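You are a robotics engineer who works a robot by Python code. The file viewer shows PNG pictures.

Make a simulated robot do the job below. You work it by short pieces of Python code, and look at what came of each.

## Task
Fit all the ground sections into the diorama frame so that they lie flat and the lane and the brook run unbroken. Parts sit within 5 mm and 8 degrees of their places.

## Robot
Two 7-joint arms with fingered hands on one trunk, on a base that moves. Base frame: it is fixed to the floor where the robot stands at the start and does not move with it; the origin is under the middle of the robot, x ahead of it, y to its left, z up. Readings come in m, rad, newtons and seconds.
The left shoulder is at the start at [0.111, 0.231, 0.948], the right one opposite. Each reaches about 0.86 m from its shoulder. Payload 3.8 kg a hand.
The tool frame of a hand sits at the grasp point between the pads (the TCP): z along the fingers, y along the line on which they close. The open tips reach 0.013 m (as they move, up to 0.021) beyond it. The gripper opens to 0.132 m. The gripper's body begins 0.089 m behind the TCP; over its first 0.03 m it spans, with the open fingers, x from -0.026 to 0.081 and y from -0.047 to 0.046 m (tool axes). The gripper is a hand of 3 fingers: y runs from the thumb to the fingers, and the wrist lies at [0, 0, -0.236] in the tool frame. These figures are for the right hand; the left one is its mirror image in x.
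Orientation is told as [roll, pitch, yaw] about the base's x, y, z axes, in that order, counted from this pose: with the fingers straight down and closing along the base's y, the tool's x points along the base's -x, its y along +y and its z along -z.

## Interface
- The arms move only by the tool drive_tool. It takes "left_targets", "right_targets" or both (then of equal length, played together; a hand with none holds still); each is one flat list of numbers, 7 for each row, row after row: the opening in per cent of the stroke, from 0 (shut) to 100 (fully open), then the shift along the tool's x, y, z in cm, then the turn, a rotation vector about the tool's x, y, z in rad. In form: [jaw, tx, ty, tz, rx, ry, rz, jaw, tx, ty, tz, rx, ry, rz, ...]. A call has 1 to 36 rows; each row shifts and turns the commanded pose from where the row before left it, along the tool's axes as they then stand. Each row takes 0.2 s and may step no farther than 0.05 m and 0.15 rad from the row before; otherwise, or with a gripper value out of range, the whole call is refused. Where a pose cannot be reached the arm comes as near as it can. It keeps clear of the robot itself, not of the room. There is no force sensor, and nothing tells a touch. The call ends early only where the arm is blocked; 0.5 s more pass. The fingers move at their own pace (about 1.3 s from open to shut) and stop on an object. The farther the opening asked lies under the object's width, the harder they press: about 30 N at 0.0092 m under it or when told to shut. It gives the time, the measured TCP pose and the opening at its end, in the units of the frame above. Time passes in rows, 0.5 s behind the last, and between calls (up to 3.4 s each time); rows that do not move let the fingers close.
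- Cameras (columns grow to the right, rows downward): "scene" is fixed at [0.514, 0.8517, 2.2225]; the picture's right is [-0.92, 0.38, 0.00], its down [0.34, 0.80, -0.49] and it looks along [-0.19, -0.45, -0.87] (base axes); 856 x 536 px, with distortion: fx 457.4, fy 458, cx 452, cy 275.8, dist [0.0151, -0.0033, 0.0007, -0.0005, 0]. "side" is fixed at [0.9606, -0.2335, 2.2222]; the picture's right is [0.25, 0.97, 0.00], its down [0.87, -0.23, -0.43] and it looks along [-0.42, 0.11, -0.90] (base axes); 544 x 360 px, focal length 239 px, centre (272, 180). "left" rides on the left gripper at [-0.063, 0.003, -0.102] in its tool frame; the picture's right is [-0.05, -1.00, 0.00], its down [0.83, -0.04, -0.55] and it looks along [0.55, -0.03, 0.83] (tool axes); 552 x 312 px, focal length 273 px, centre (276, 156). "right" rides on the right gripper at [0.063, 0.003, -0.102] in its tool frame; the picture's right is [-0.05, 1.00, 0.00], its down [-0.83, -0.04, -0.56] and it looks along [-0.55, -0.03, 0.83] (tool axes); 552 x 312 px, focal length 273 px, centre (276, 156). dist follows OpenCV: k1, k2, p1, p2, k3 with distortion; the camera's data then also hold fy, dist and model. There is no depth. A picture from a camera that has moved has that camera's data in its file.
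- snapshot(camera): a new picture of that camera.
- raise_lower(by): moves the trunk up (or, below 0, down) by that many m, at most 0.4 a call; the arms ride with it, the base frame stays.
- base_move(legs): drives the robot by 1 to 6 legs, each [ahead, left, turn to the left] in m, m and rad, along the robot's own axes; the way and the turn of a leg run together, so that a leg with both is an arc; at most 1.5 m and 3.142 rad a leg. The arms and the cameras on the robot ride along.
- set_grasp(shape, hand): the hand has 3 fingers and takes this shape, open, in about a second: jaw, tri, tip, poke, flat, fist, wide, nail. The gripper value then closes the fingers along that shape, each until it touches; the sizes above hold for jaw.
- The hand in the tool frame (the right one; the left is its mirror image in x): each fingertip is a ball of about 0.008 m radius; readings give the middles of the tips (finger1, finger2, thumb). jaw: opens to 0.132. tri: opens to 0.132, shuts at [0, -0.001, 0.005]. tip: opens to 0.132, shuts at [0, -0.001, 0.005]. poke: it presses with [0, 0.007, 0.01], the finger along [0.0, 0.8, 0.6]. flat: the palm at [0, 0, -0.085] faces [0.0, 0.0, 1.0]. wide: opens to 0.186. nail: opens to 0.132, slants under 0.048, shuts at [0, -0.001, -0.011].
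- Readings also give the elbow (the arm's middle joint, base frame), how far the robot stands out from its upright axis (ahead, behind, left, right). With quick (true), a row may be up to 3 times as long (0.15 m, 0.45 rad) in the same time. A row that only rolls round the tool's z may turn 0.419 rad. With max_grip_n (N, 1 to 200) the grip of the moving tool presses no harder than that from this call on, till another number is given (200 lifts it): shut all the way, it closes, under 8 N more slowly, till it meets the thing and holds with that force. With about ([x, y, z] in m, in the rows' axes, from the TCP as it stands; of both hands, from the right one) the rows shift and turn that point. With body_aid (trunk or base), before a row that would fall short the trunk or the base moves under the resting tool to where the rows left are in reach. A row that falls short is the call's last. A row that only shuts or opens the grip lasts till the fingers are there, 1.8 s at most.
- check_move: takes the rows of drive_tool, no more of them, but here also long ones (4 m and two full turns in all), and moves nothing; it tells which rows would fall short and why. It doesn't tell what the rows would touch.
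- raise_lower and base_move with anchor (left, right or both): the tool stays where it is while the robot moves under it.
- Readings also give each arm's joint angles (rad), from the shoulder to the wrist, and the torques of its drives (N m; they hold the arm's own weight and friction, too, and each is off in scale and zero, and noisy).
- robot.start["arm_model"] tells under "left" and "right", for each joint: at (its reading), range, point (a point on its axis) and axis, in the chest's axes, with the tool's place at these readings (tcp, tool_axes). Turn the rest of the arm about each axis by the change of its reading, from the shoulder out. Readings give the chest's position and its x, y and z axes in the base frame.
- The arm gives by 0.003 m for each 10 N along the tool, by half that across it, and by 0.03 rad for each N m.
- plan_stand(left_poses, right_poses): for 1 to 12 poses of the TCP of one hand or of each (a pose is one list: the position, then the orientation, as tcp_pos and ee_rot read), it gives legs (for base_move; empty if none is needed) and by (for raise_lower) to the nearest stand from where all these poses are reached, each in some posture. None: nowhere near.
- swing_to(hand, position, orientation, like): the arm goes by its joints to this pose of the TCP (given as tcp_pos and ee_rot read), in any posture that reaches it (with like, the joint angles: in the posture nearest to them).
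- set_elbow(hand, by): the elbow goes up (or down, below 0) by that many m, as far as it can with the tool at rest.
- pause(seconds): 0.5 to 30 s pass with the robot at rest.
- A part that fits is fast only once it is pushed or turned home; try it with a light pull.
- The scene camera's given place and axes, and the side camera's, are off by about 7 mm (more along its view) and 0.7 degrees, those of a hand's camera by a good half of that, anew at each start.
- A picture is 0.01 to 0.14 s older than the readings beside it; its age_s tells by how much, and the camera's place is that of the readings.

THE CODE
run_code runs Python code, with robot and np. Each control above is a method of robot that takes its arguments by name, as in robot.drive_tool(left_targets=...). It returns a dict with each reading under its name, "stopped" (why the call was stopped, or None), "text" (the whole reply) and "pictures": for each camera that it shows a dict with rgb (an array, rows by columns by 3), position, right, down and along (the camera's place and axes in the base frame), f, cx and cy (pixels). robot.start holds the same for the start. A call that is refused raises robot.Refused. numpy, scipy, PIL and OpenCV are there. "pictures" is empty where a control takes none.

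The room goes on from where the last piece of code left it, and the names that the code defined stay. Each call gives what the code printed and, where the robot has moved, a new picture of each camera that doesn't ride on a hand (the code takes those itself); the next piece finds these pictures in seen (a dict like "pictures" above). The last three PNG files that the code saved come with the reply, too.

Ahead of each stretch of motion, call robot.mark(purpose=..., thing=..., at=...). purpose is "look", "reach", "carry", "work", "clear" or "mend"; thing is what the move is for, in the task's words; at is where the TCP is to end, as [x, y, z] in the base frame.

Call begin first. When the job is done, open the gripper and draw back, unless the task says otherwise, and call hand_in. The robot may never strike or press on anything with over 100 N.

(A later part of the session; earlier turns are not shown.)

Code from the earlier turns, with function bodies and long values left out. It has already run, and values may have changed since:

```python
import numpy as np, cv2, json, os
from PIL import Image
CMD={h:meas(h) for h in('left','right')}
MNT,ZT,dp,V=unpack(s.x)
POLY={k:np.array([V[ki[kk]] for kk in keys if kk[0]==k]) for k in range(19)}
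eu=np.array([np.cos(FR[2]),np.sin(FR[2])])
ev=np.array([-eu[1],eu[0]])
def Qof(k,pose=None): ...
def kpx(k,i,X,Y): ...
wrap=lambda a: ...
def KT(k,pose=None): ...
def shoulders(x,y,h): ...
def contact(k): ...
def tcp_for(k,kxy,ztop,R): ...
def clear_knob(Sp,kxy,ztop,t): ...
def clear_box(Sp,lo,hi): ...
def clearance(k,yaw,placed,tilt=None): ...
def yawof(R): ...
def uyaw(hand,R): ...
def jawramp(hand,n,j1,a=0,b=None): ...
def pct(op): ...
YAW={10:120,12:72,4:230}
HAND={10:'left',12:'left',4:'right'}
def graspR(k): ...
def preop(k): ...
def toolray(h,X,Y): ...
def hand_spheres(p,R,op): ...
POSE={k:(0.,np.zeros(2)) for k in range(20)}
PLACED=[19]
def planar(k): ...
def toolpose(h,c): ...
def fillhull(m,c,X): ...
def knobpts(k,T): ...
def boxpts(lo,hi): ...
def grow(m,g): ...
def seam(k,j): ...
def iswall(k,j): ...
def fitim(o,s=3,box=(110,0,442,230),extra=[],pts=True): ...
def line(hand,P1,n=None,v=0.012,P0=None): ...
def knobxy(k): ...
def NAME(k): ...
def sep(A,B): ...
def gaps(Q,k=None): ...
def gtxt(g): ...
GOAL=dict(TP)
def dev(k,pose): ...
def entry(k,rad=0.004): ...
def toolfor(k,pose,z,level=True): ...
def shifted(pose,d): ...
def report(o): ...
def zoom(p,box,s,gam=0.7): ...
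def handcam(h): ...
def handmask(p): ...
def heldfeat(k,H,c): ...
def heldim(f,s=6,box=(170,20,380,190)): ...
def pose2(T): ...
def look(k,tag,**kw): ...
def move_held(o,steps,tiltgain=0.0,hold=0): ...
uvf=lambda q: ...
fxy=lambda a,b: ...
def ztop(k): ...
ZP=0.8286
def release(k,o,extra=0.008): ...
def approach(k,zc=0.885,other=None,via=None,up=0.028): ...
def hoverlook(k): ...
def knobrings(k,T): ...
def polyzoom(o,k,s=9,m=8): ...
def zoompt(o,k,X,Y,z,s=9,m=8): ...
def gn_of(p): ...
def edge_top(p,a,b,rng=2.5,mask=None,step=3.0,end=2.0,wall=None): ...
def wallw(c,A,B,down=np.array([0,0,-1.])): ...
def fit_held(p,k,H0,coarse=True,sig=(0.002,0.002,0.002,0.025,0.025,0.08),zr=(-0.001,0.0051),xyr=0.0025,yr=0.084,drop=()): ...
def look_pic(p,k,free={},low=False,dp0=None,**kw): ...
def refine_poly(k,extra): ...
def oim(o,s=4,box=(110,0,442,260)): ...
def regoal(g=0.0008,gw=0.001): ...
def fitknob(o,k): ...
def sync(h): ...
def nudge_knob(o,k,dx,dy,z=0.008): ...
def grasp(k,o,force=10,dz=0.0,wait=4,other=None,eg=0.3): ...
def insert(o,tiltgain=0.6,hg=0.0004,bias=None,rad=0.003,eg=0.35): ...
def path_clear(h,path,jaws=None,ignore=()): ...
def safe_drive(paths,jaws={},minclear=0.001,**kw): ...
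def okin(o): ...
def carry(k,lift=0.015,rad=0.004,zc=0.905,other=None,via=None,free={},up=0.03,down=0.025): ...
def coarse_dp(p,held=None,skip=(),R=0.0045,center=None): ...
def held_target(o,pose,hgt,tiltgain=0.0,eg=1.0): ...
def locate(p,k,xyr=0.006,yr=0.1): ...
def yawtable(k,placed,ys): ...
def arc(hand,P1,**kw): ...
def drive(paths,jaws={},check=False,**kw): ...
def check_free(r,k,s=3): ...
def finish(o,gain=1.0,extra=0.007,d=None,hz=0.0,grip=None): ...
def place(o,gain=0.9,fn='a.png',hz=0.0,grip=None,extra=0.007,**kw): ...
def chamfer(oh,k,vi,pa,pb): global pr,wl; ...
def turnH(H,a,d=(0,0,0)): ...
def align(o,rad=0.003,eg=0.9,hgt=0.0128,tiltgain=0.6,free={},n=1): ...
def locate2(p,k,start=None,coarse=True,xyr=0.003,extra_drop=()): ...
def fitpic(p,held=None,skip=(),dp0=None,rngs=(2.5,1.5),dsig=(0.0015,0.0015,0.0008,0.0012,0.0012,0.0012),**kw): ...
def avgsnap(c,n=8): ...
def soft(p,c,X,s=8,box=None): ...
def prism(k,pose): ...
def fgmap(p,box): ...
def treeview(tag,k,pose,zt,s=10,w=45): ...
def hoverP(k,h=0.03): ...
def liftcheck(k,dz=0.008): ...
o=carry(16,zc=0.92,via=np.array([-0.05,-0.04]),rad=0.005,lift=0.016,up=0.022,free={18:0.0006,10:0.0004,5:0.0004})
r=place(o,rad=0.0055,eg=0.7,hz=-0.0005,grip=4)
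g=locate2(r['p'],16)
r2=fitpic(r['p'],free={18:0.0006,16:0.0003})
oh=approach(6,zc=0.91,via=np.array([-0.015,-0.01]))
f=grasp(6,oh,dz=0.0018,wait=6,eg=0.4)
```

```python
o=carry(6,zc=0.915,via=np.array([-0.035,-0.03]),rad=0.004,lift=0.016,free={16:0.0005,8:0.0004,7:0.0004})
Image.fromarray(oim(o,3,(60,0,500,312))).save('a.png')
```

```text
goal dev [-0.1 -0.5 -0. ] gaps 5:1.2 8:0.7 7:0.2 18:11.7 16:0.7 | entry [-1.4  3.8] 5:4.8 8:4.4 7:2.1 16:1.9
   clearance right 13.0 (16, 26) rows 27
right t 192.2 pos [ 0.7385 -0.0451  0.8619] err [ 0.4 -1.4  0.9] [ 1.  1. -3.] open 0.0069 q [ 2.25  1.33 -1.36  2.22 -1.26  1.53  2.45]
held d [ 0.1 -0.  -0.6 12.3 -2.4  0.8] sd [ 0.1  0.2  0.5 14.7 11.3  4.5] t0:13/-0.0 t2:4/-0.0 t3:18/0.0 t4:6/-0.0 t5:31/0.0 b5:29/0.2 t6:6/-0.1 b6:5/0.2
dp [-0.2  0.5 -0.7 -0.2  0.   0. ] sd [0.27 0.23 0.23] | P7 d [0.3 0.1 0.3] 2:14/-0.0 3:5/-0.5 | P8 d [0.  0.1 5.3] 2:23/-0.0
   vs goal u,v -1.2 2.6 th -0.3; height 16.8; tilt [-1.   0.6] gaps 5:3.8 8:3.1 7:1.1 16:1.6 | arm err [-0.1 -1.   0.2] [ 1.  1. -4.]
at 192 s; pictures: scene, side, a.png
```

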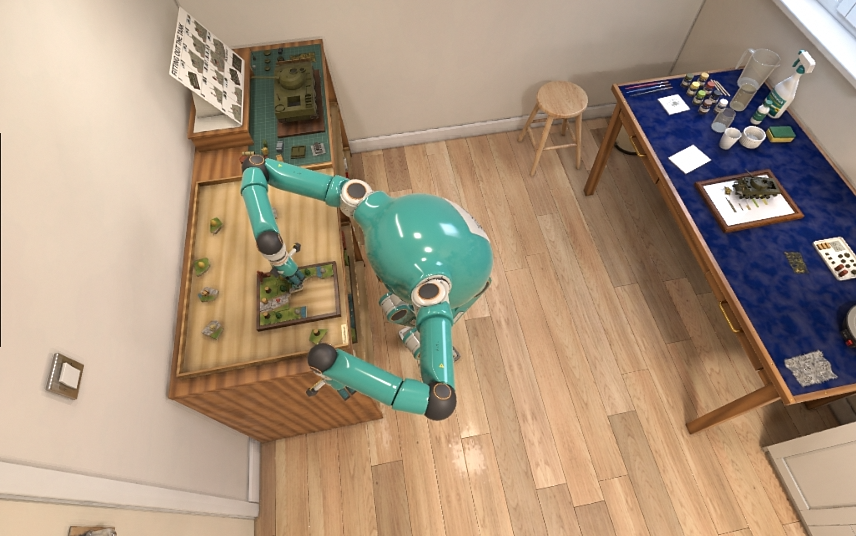

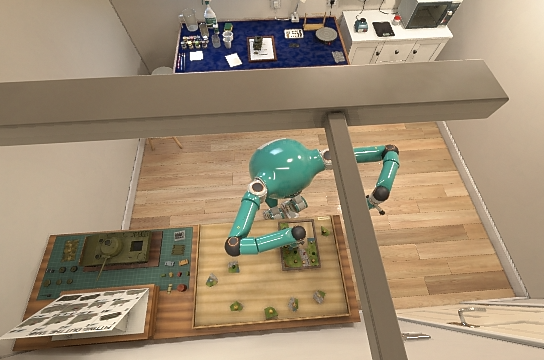

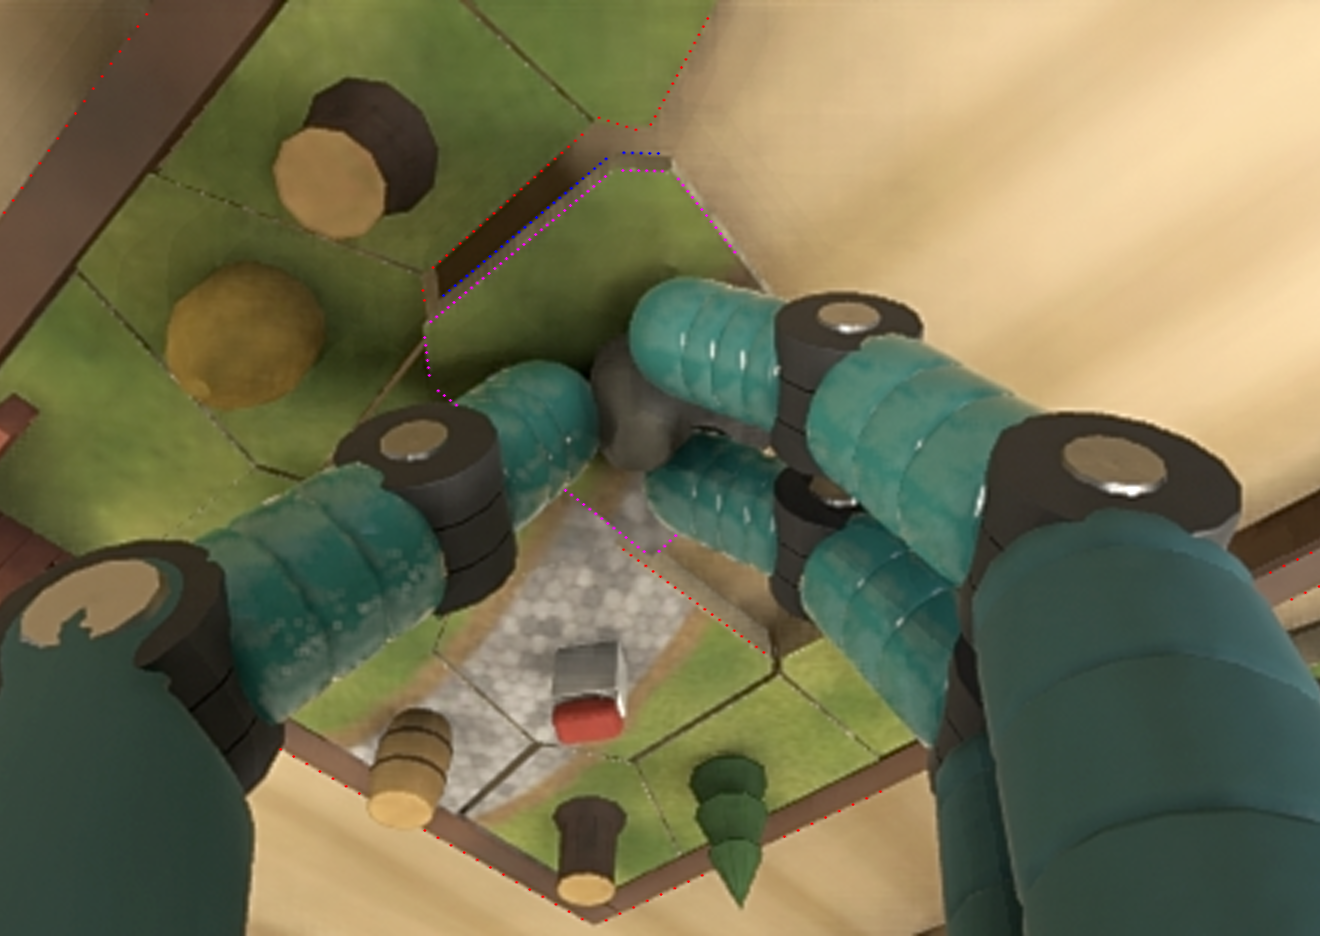

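```python
r=place(o,rad=0.004,eg=0.6,hz=-0.0003,grip=4)
g=locate2(r['p'],6);POSE[6]=g['pose']
```

```text
entry gaps 5:4.8 8:4.4 7:1.9 16:1.9 goal gaps 5:1.3 8:0.7 7:-0.0 18:11.7 16:0.7
right t 193.7 pos [ 0.7388 -0.0468  0.8441] err [-0.1  0.8 -0.4] [-0. -2.  1.] open 0.007 q [ 2.21  1.33 -1.37  2.23 -1.3   1.5   2.44]
held d [ 0.   0.1 -0.  -0.8 -2.9  4.9] sd [0.1 0.2 0.4 9.8 9.1 8.7] t0:14/-0.0 t2:4/-0.0 t6:6/-0.1 b6:5/0.8
dp [ 0.6  2.4 -0.6 -0.6 -0.1 -0.1] sd [0.26 0.18 0.19]
   vs goal u,v -0.4 2.1 th 0.1; height -0.2; tilt [-0.6  0.2] gaps 5:3.0 8:2.7 7:1.2 18:12.0 16:1.1 | arm err [-0.1  2.1 -0.3] [-1. -2.  2.]
open 0.0161 dp [-1.   1.3 -0.5 -0.  -0.1  0. ] sd [0.24 0.2  0.2 ] | P6 d [-0.1 -0.3  8.1] 0:11/0.0 2:9/-0.0 6:5/-0.0
   placed: dev [-0.2 -0.6  0.5] gaps 5:1.2 8:0.5 7:-0.3 16:0.7
held d [ 0.   0.  -0.  -0.  -0.1 -1.8] sd [0.1 0.1 0.3 3.  3.  7.3] t0:14/-0.0 t2:9/-0.0 t6:6/0.0
   dev [-0.3 -0.7  0.6] 5:1.2 8:0.6 7:-0.3 16:0.7
at 195 s; pictures: scene, side, a.png
```

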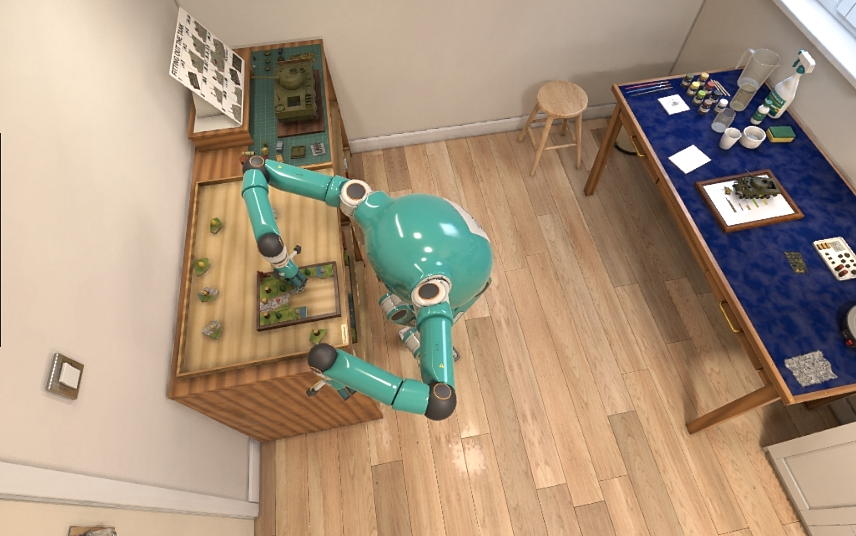

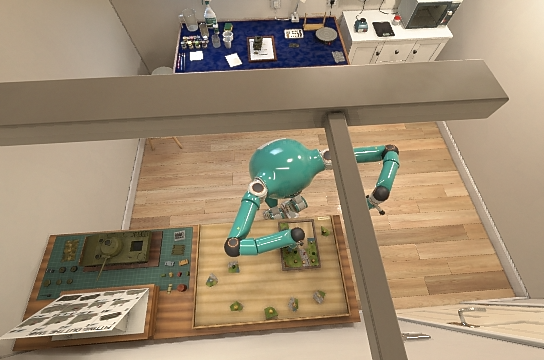

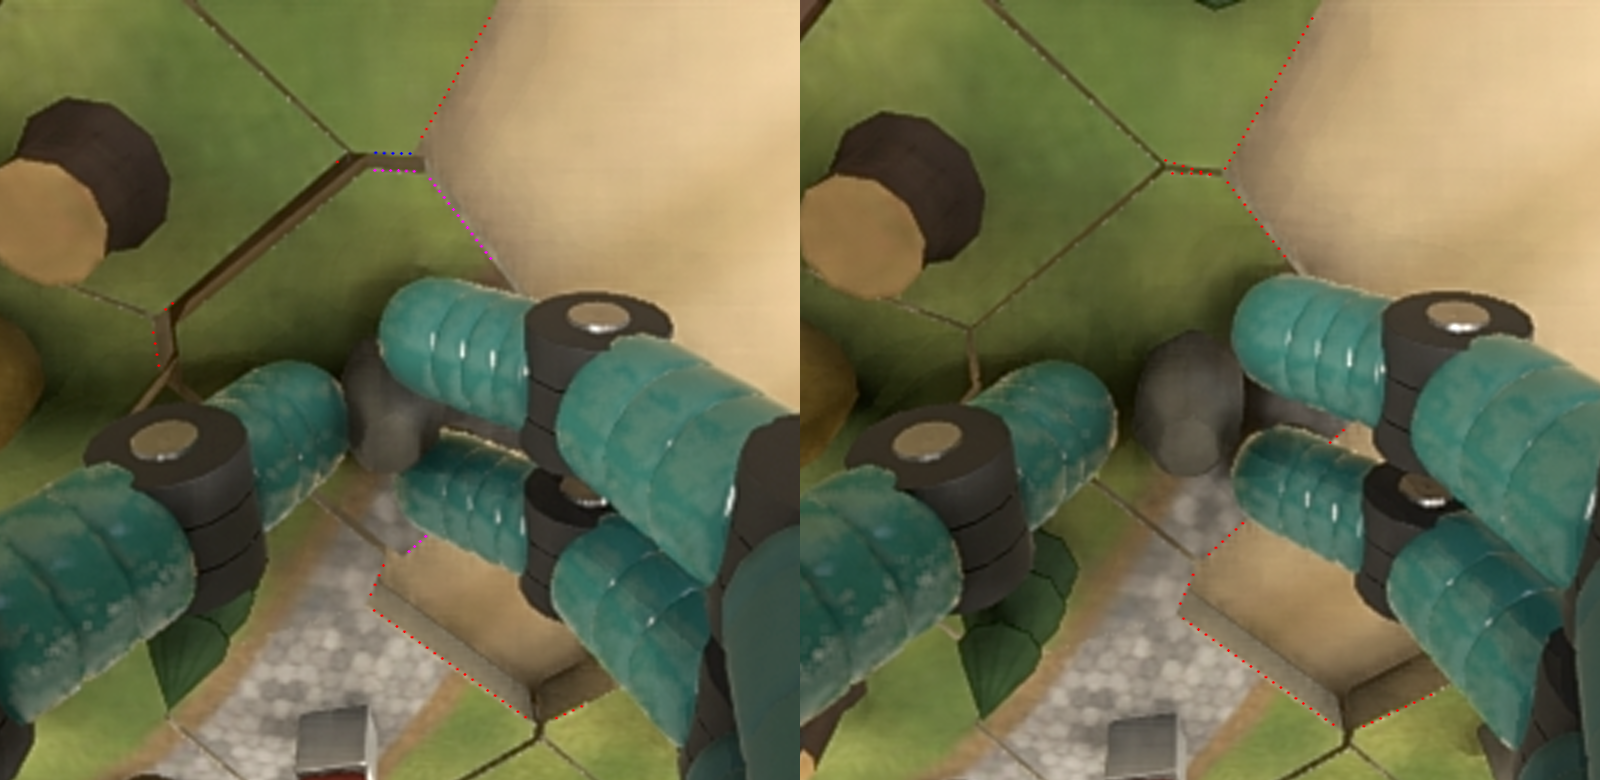

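```python
yawtable(2,PLACED,range(10,230,10))
regoal();d=entry(2,0.006);print(dev(2,GOAL[2]),gtxt(gaps(Qof(2,GOAL),2)),'| entry',(np.array([d@eu,d@ev])*1000).round(1),gtxt(gaps(Qof(2,GOAL)+d,2)))
```

```text
2 turn 92 10:75/15 20:74/17 30:76/14 40:80/12 50:86/10 60:93/10 70:99/10 80:99/10 90:99/11 100:99/10 110:99/11 120:99/13 130:98/13 140:94/11 150:90/11 160:87/13 170:84/15 180:83/12 190:83/11 200:84/12 210:83/13 220:83/11
[-0.5 -0.4 -0.1] 9:4.8 0:0.6 18:0.6 16:1.0 6:0.7 | entry [-6.  -0.5] 9:9.3 0:1.5 18:6.6 16:3.6 6:1.2
at 195 s; pictures: none, as the robot has not moved
```

```python
YAW[2]=42;HAND[2]='right'
oh=approach(2,zc=0.89)
Image.fromarray(np.hstack([fitim(oh,4,(150,0,400,200),knobrings(2,oh['Ts'][2]))])).save('a.png')
Image.fromarray(polyzoom(oh,2)).save('b.png')
```

```text
clearance right 14.5 (8, 0) rows 12
right t 198.2 pos [ 0.7709 -0.3994  0.864 ] err [-1.3  0.3 -1.5] [ 1. -0.  1.] open 0.0239 q [ 2.1   2.22 -1.51  1.96 -1.3   1.56  1.26]
dp [ 0.8  0.5 -0.3  0.4 -0.3 -0.9] sd [0.31 0.31 0.29] | P2 d [-0.  -0.1  0.8] 0:21/-0.2 1:11/0.1 2:3/-0.2 3:8/-0.0 4:17/0.1
P2 vertex change mm [0.2 0.2 0.3 0.3 0.1 0.1] | close res 0:25/-0.1 1:13/0.1 2:3/-0.1 3:10/0.0 4:21/-0.1 5:1/1.1
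   arm err [-2.   0.3 -1.6]
at 198 s; pictures: scene, side, a.png, b.png
```

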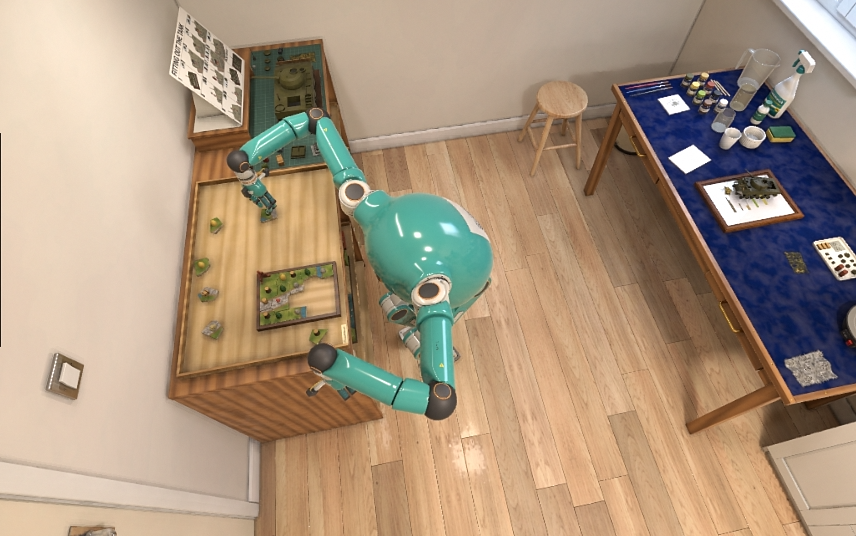

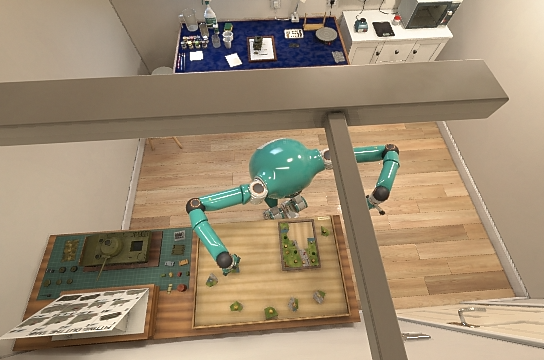

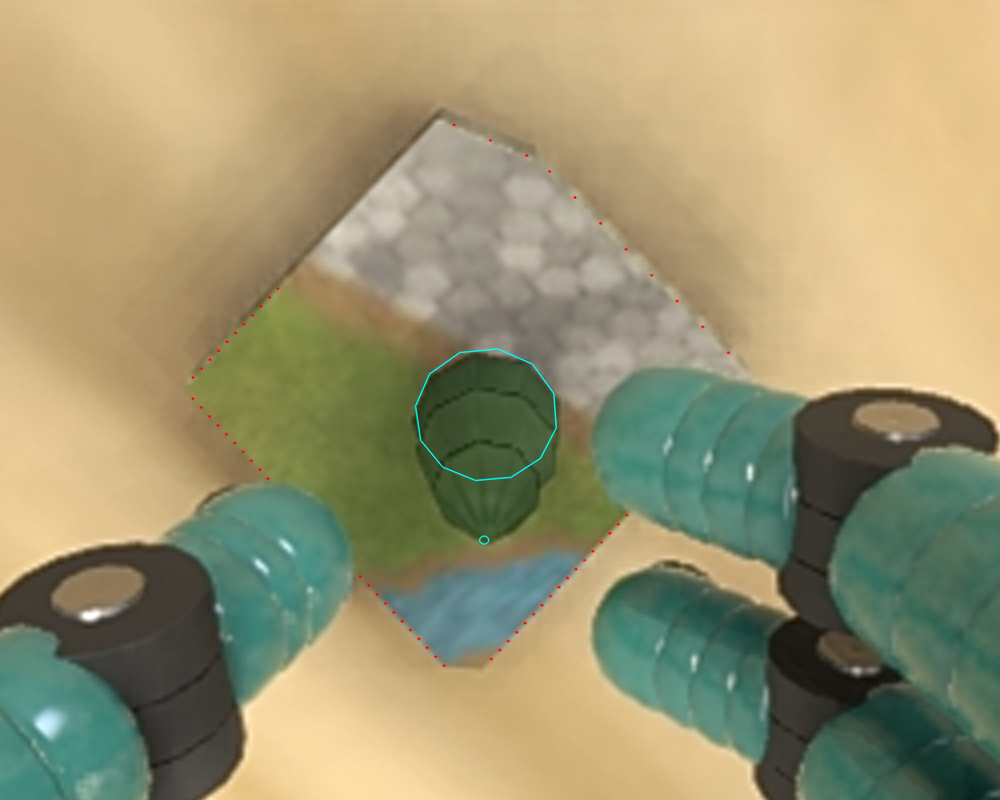

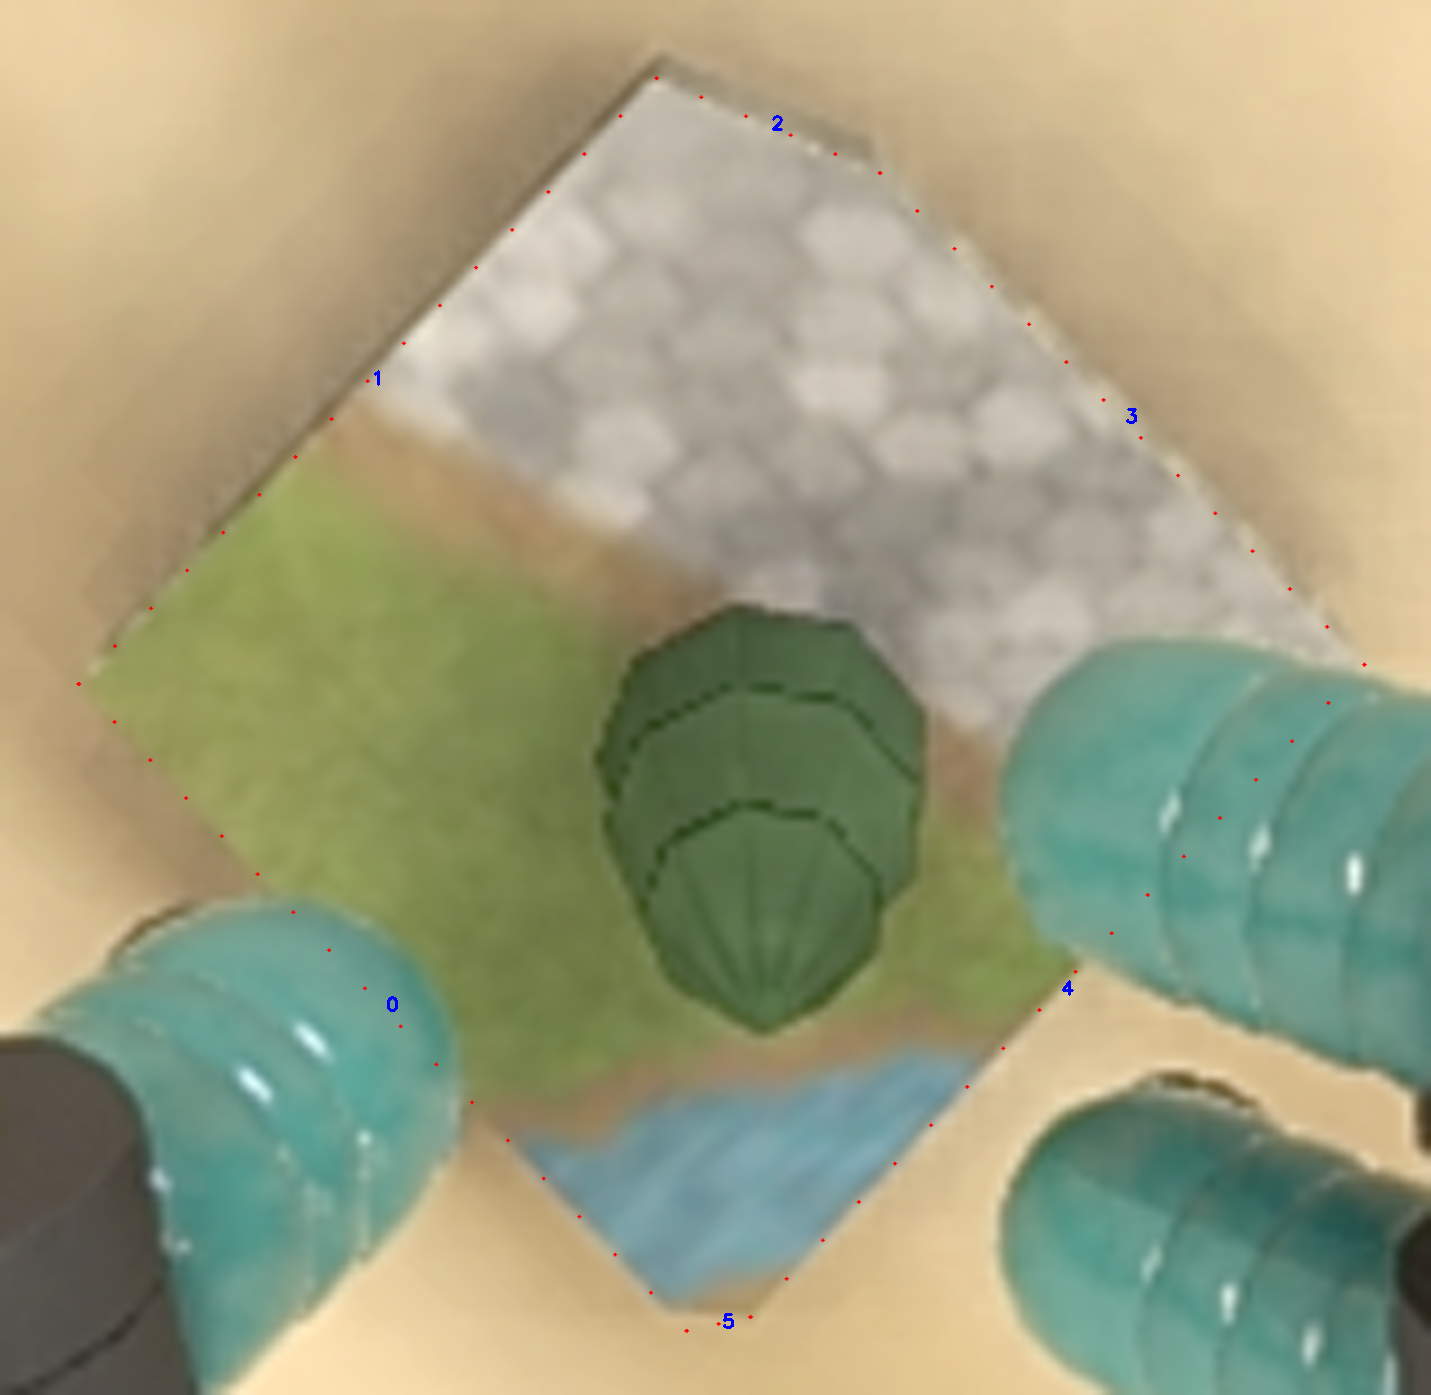

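```python
POLY[2][0]=zoompt(oh,2,668,1310,ZT)
nudge_knob(oh,2,0.4,0.3,0.004)
f=grasp(2,oh,dz=0.0026,wait=6,eg=0.5)
Image.fromarray(heldim(f,4,(150,0,400,200))).save('a.png')
```

```text
clearance right 220.5 ('tray', 3) rows 11
right t 201.6 pos [ 0.7711 -0.399   0.8365] err [-2.   0.7 -2.1] [ 1. -0.  1.] open 0.0067 q [ 2.05  2.22 -1.56  1.99 -1.32  1.46  1.26]
tips [[0.0124, 0.0108, 0.0054], [-0.0121, 0.0108, 0.0057], [-0.0006, -0.0134, 0.0045]]
held d [  1.9   1.1   0.5  -2.3   1.2 -39.5] sd [0.1 0.2 0.4 9.4 8.8 6.1] t0:23/0.1 t1:15/0.1 t2:11/-0.6 b2:10/0.2 t3:10/0.3 t4:8/-0.1 t5:2/0.1
tool-target mm [-3.1 -0.  -1.8] arm err [-4.1  0.1 -2.3] knob in tool [-0.4  1.3 16.1] expected open 0.0111
at 202 s; pictures: scene, side, a.png
```

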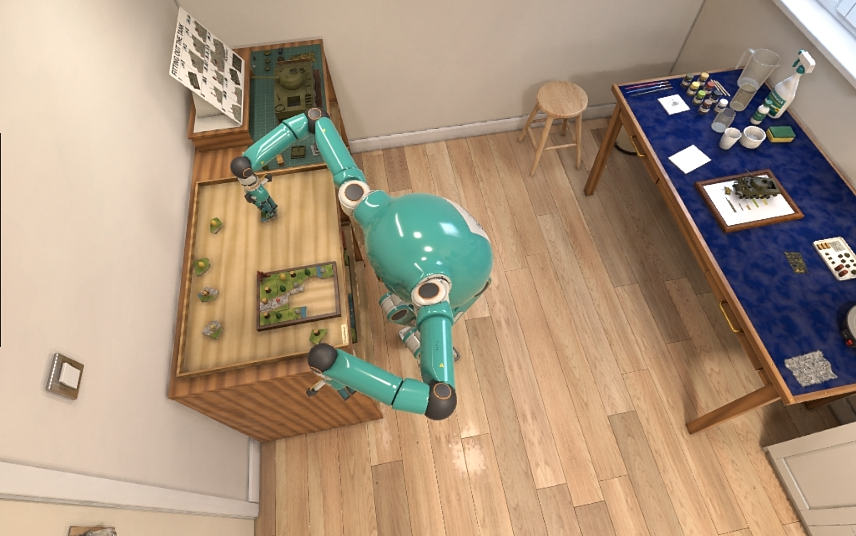

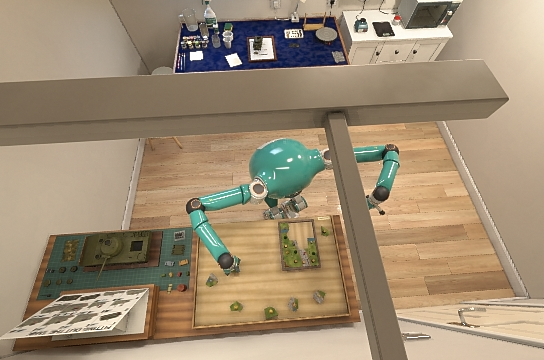

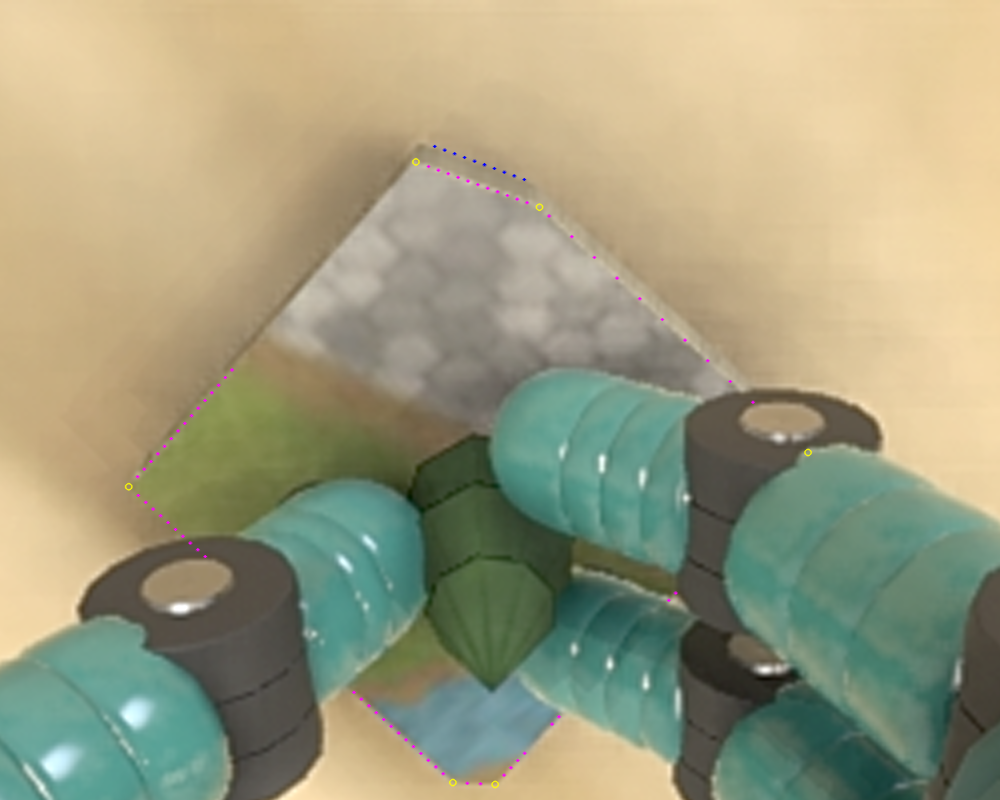

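```python
o=carry(2,zc=0.908,rad=0.007,lift=0.016,free={0:0.0005,18:0.0005,6:0.0004,16:0.0004})
Image.fromarray(oim(o,3,(60,0,500,312))).save('a.png')
```

```text
goal dev [-0.4 -0.5 -0.1] gaps 9:4.8 0:0.5 18:0.6 16:0.9 6:0.6 | entry [-7.  -0.6] 9:10.3 0:1.6 18:7.6 16:3.9 6:1.2
   clearance right 15.3 ('ruin', 10) rows 17
right t 205.5 pos [0.741  0.0078 0.8619] err [0.5 0.7 1.2] [-4.  0. -2.] open 0.0068 q [ 2.25  1.14 -1.34  2.11 -1.29  1.56  0.96]
held d [ -0.   -0.2   0.4  11.2  17.9 -26.8] sd [ 0.1  0.2  0.5  9.6 10.4  5.9] t0:20/-0.1 t1:8/0.1 t2:11/-0.1 b2:10/-0.1 t3:23/0.1 t4:6/-0.0 t5:2/0.2
dp [ 0.1  1.7 -0.5 -0.7 -0.4 -1.6] sd [0.25 0.22 0.21] | P0 d [-0.  -0.1 -1.4] 4:3/-0.1 | P6 d [-0.1  0.  -2.2] 0:28/0.1 1:3/-0.5 2:26/0.1 6:5/-0.0 | P16 d [ 0.  -0.1  0.1] 0:8/0.0 | P18 d [ 0.4 -0.   1.3] 4:32/0.0
   vs goal u,v -6.5 1.0 th 1.3; height 17.1; tilt [-1.1  0.8] gaps 9:10.3 0:-0.8 18:7.0 16:5.4 6:2.9 | arm err [0.3 1.5 1.5] [-5. -1. -3.]
at 205 s; pictures: scene, side, a.png
```

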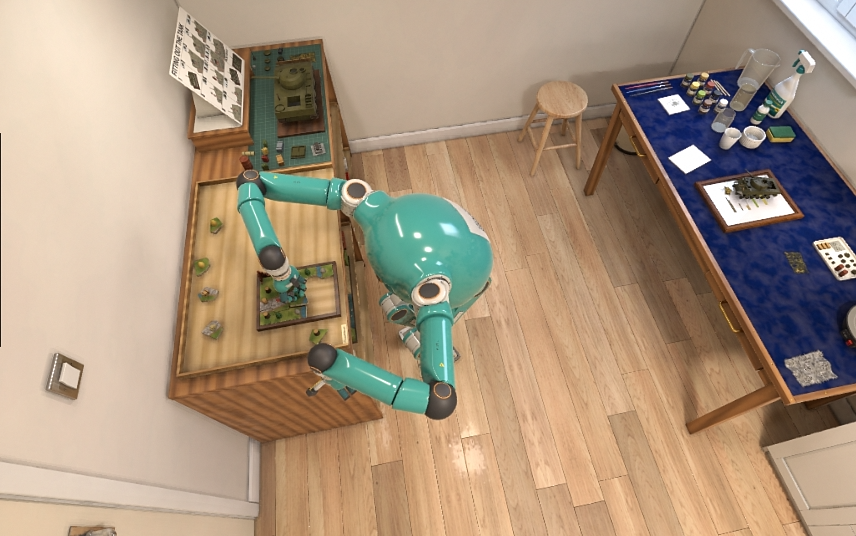

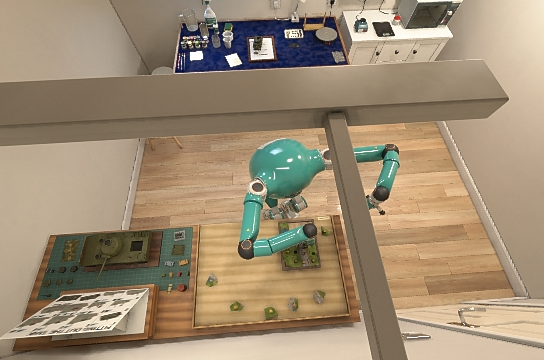

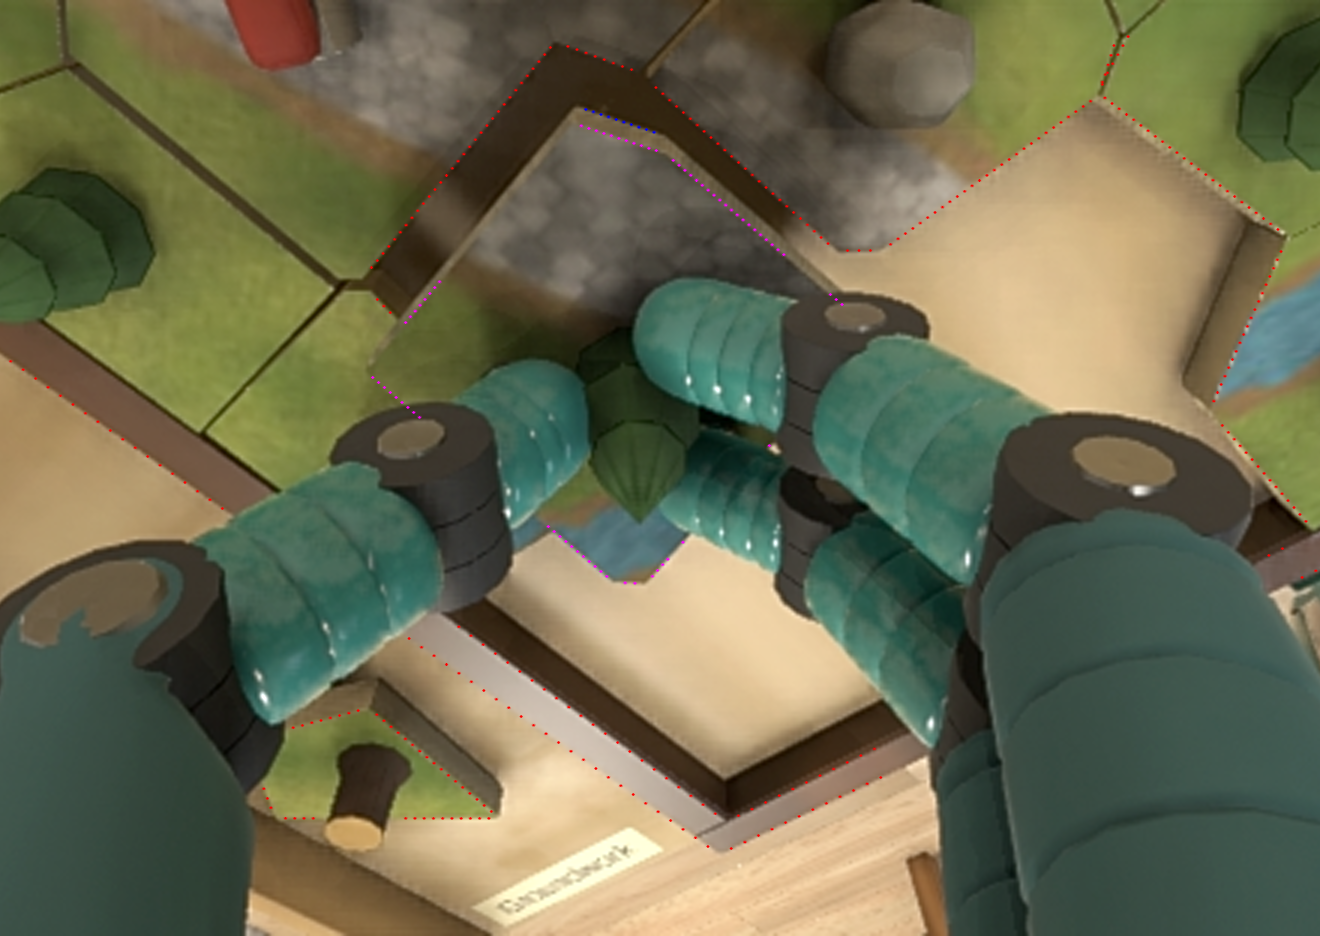

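```python
o=align(o,rad=0.007,eg=0.6,hgt=0.0132,n=2)
Image.fromarray(oim(o,3,(60,0,500,312))).save('a.png')
```

```text
right t 206.1 pos [0.7416 0.006  0.8583] err [1.2 0.7 1.1] [-2. -4. -2.] open 0.0068 q [ 2.24  1.16 -1.34  2.12 -1.29  1.54  0.97]
held d [-0.   0.  -0.1  0.5  5.   1.3] sd [0.1 0.2 0.5 8.9 9.3 5.9] t0:20/-0.0 t1:12/0.0 t2:11/-0.1 b2:10/0.0 t3:23/0.1 t4:7/-0.1 t5:2/0.1
dp [ 0.1  0.9 -0.3 -0.8 -0.6 -1. ] sd [0.21 0.2  0.2 ]
   vs goal u,v -7.0 -1.2 th -0.0; height 12.1; tilt [-0.6  0.4] gaps 9:10.0 0:2.1 18:7.7 16:3.3 6:0.5 | arm err [ 0.1  0.9 -0. ] [-3. -1. -3.]
at 206 s; pictures: scene, side, a.png
```

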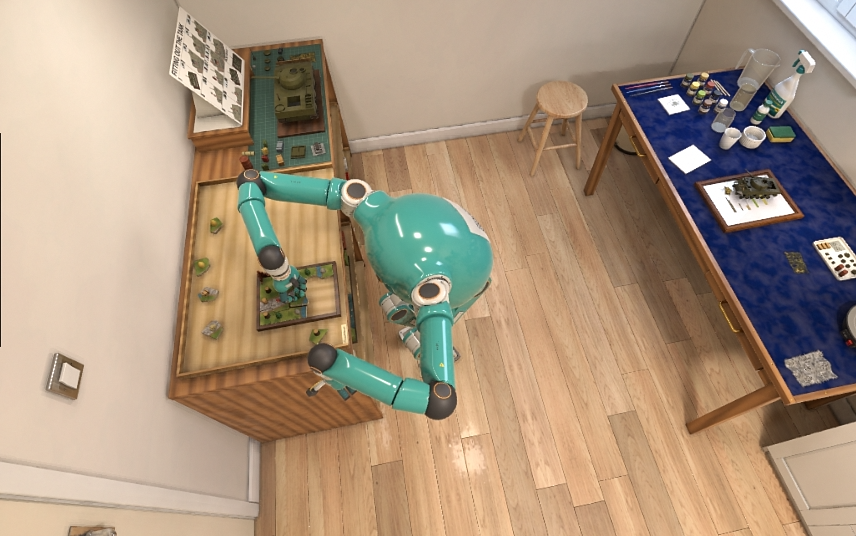

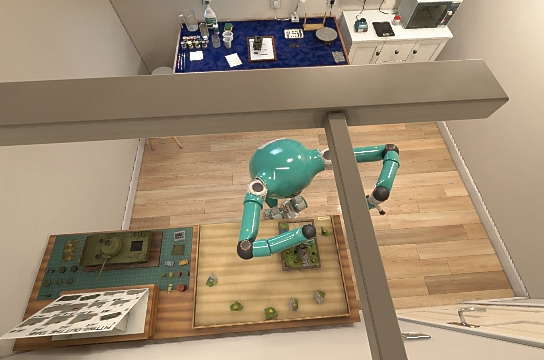

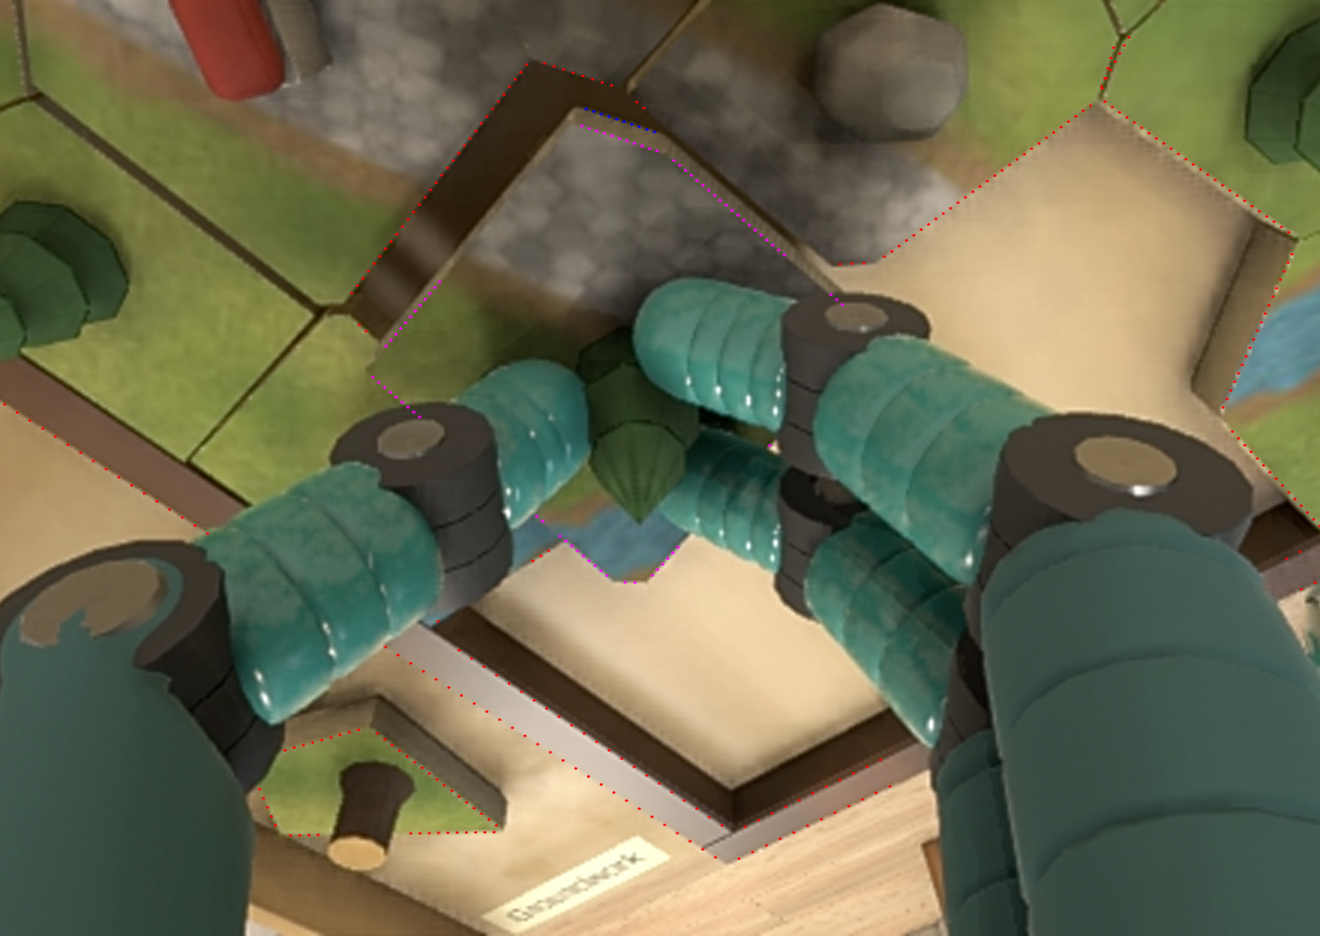

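```python
def insert(o,tiltgain=0.6,hg=0.0004,bias=None,rad=0.003,eg=0.35):
    k=o['held'];h=HAND[k];regoal();d=entry(k,rad)
    if bias is not None:GOAL[k]=shifted(GOAL[k],bias);d=d-bias
    top=min(o['z']-ZP,max(0.0128,min(o['z']-ZP-0.001,0.0145)));path=[];P0=CMD[h]
    print('entry gaps',gtxt(gaps(Qof(k,GOAL)+d,k)),'goal gaps',gtxt(gaps(Qof(k,GOAL),k)))
    for pose,hgt,n in[(shifted(GOAL[k],d),top,1),(shifted(GOAL[k],d),0.0012,3),(GOAL[k],hg,2 if np.linalg.norm(d)>0.0015 else 1)]:
        P=held_target(o,pose,hgt,tiltgain,eg);path+=line(h,P,n,P0=P0);P0=P
    drive({h:path});return look(k,'in',low=2,dp0=o['x'][:6])
r=place(o,rad=0.007,eg=0.85,hz=-0.0005,grip=4)
g=locate2(r['p'],2);POSE[2]=g['pose']
```

```text
entry gaps 9:10.0 0:1.5 18:7.7 16:3.8 6:1.1 goal gaps 9:4.8 0:0.4 18:0.7 16:0.8 6:0.6
right t 207.6 pos [0.7489 0.0038 0.8452] err [ 1.3 -1.3 -0.2] [-0. -1. -3.] open 0.0068 q [ 2.2   1.16 -1.35  2.1  -1.32  1.52  0.94]
held d [-0.1 -0.  -0.1  0.3 -2.9 -0.6] sd [0.4 0.3 0.4 9.3 8.  9.6] t4:6/-0.0 t5:2/-0.0
dp [-0.8  0.2  0.3 -0.8  0.1 -0.8] sd [0.23 0.22 0.2 ]
   vs goal u,v 0.4 -1.1 th 0.0; height 0.6; tilt [-0.2  0.1] gaps 9:5.9 0:1.5 18:0.4 16:-0.4 6:-0.5 | arm err [ 0.5 -0.2  0.2] [-5. -1. -3.]
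open 0.0197 dp [ 0.   0.7  0.3 -0.3 -0.1 -0.7] sd [0.23 0.24 0.21] | P2 d [ 0.2  0.1 -9. ] 4:9/0.0 5:2/-0.0
   placed: dev [ 0.  -0.4 -0.6] gaps 9:4.9 0:0.5 18:0.4 16:0.7 6:0.6
held d [-0.   0.  -0.  -0.   0.   2.9] sd [ 1.6  1.2  0.3  3.   3.  10.1] t4:11/-0.0
   dev [-0.  -0.4 -0.8] 9:5.0 0:0.6 18:0.3 16:0.7 6:0.5
at 209 s; pictures: scene, side, a.png
```

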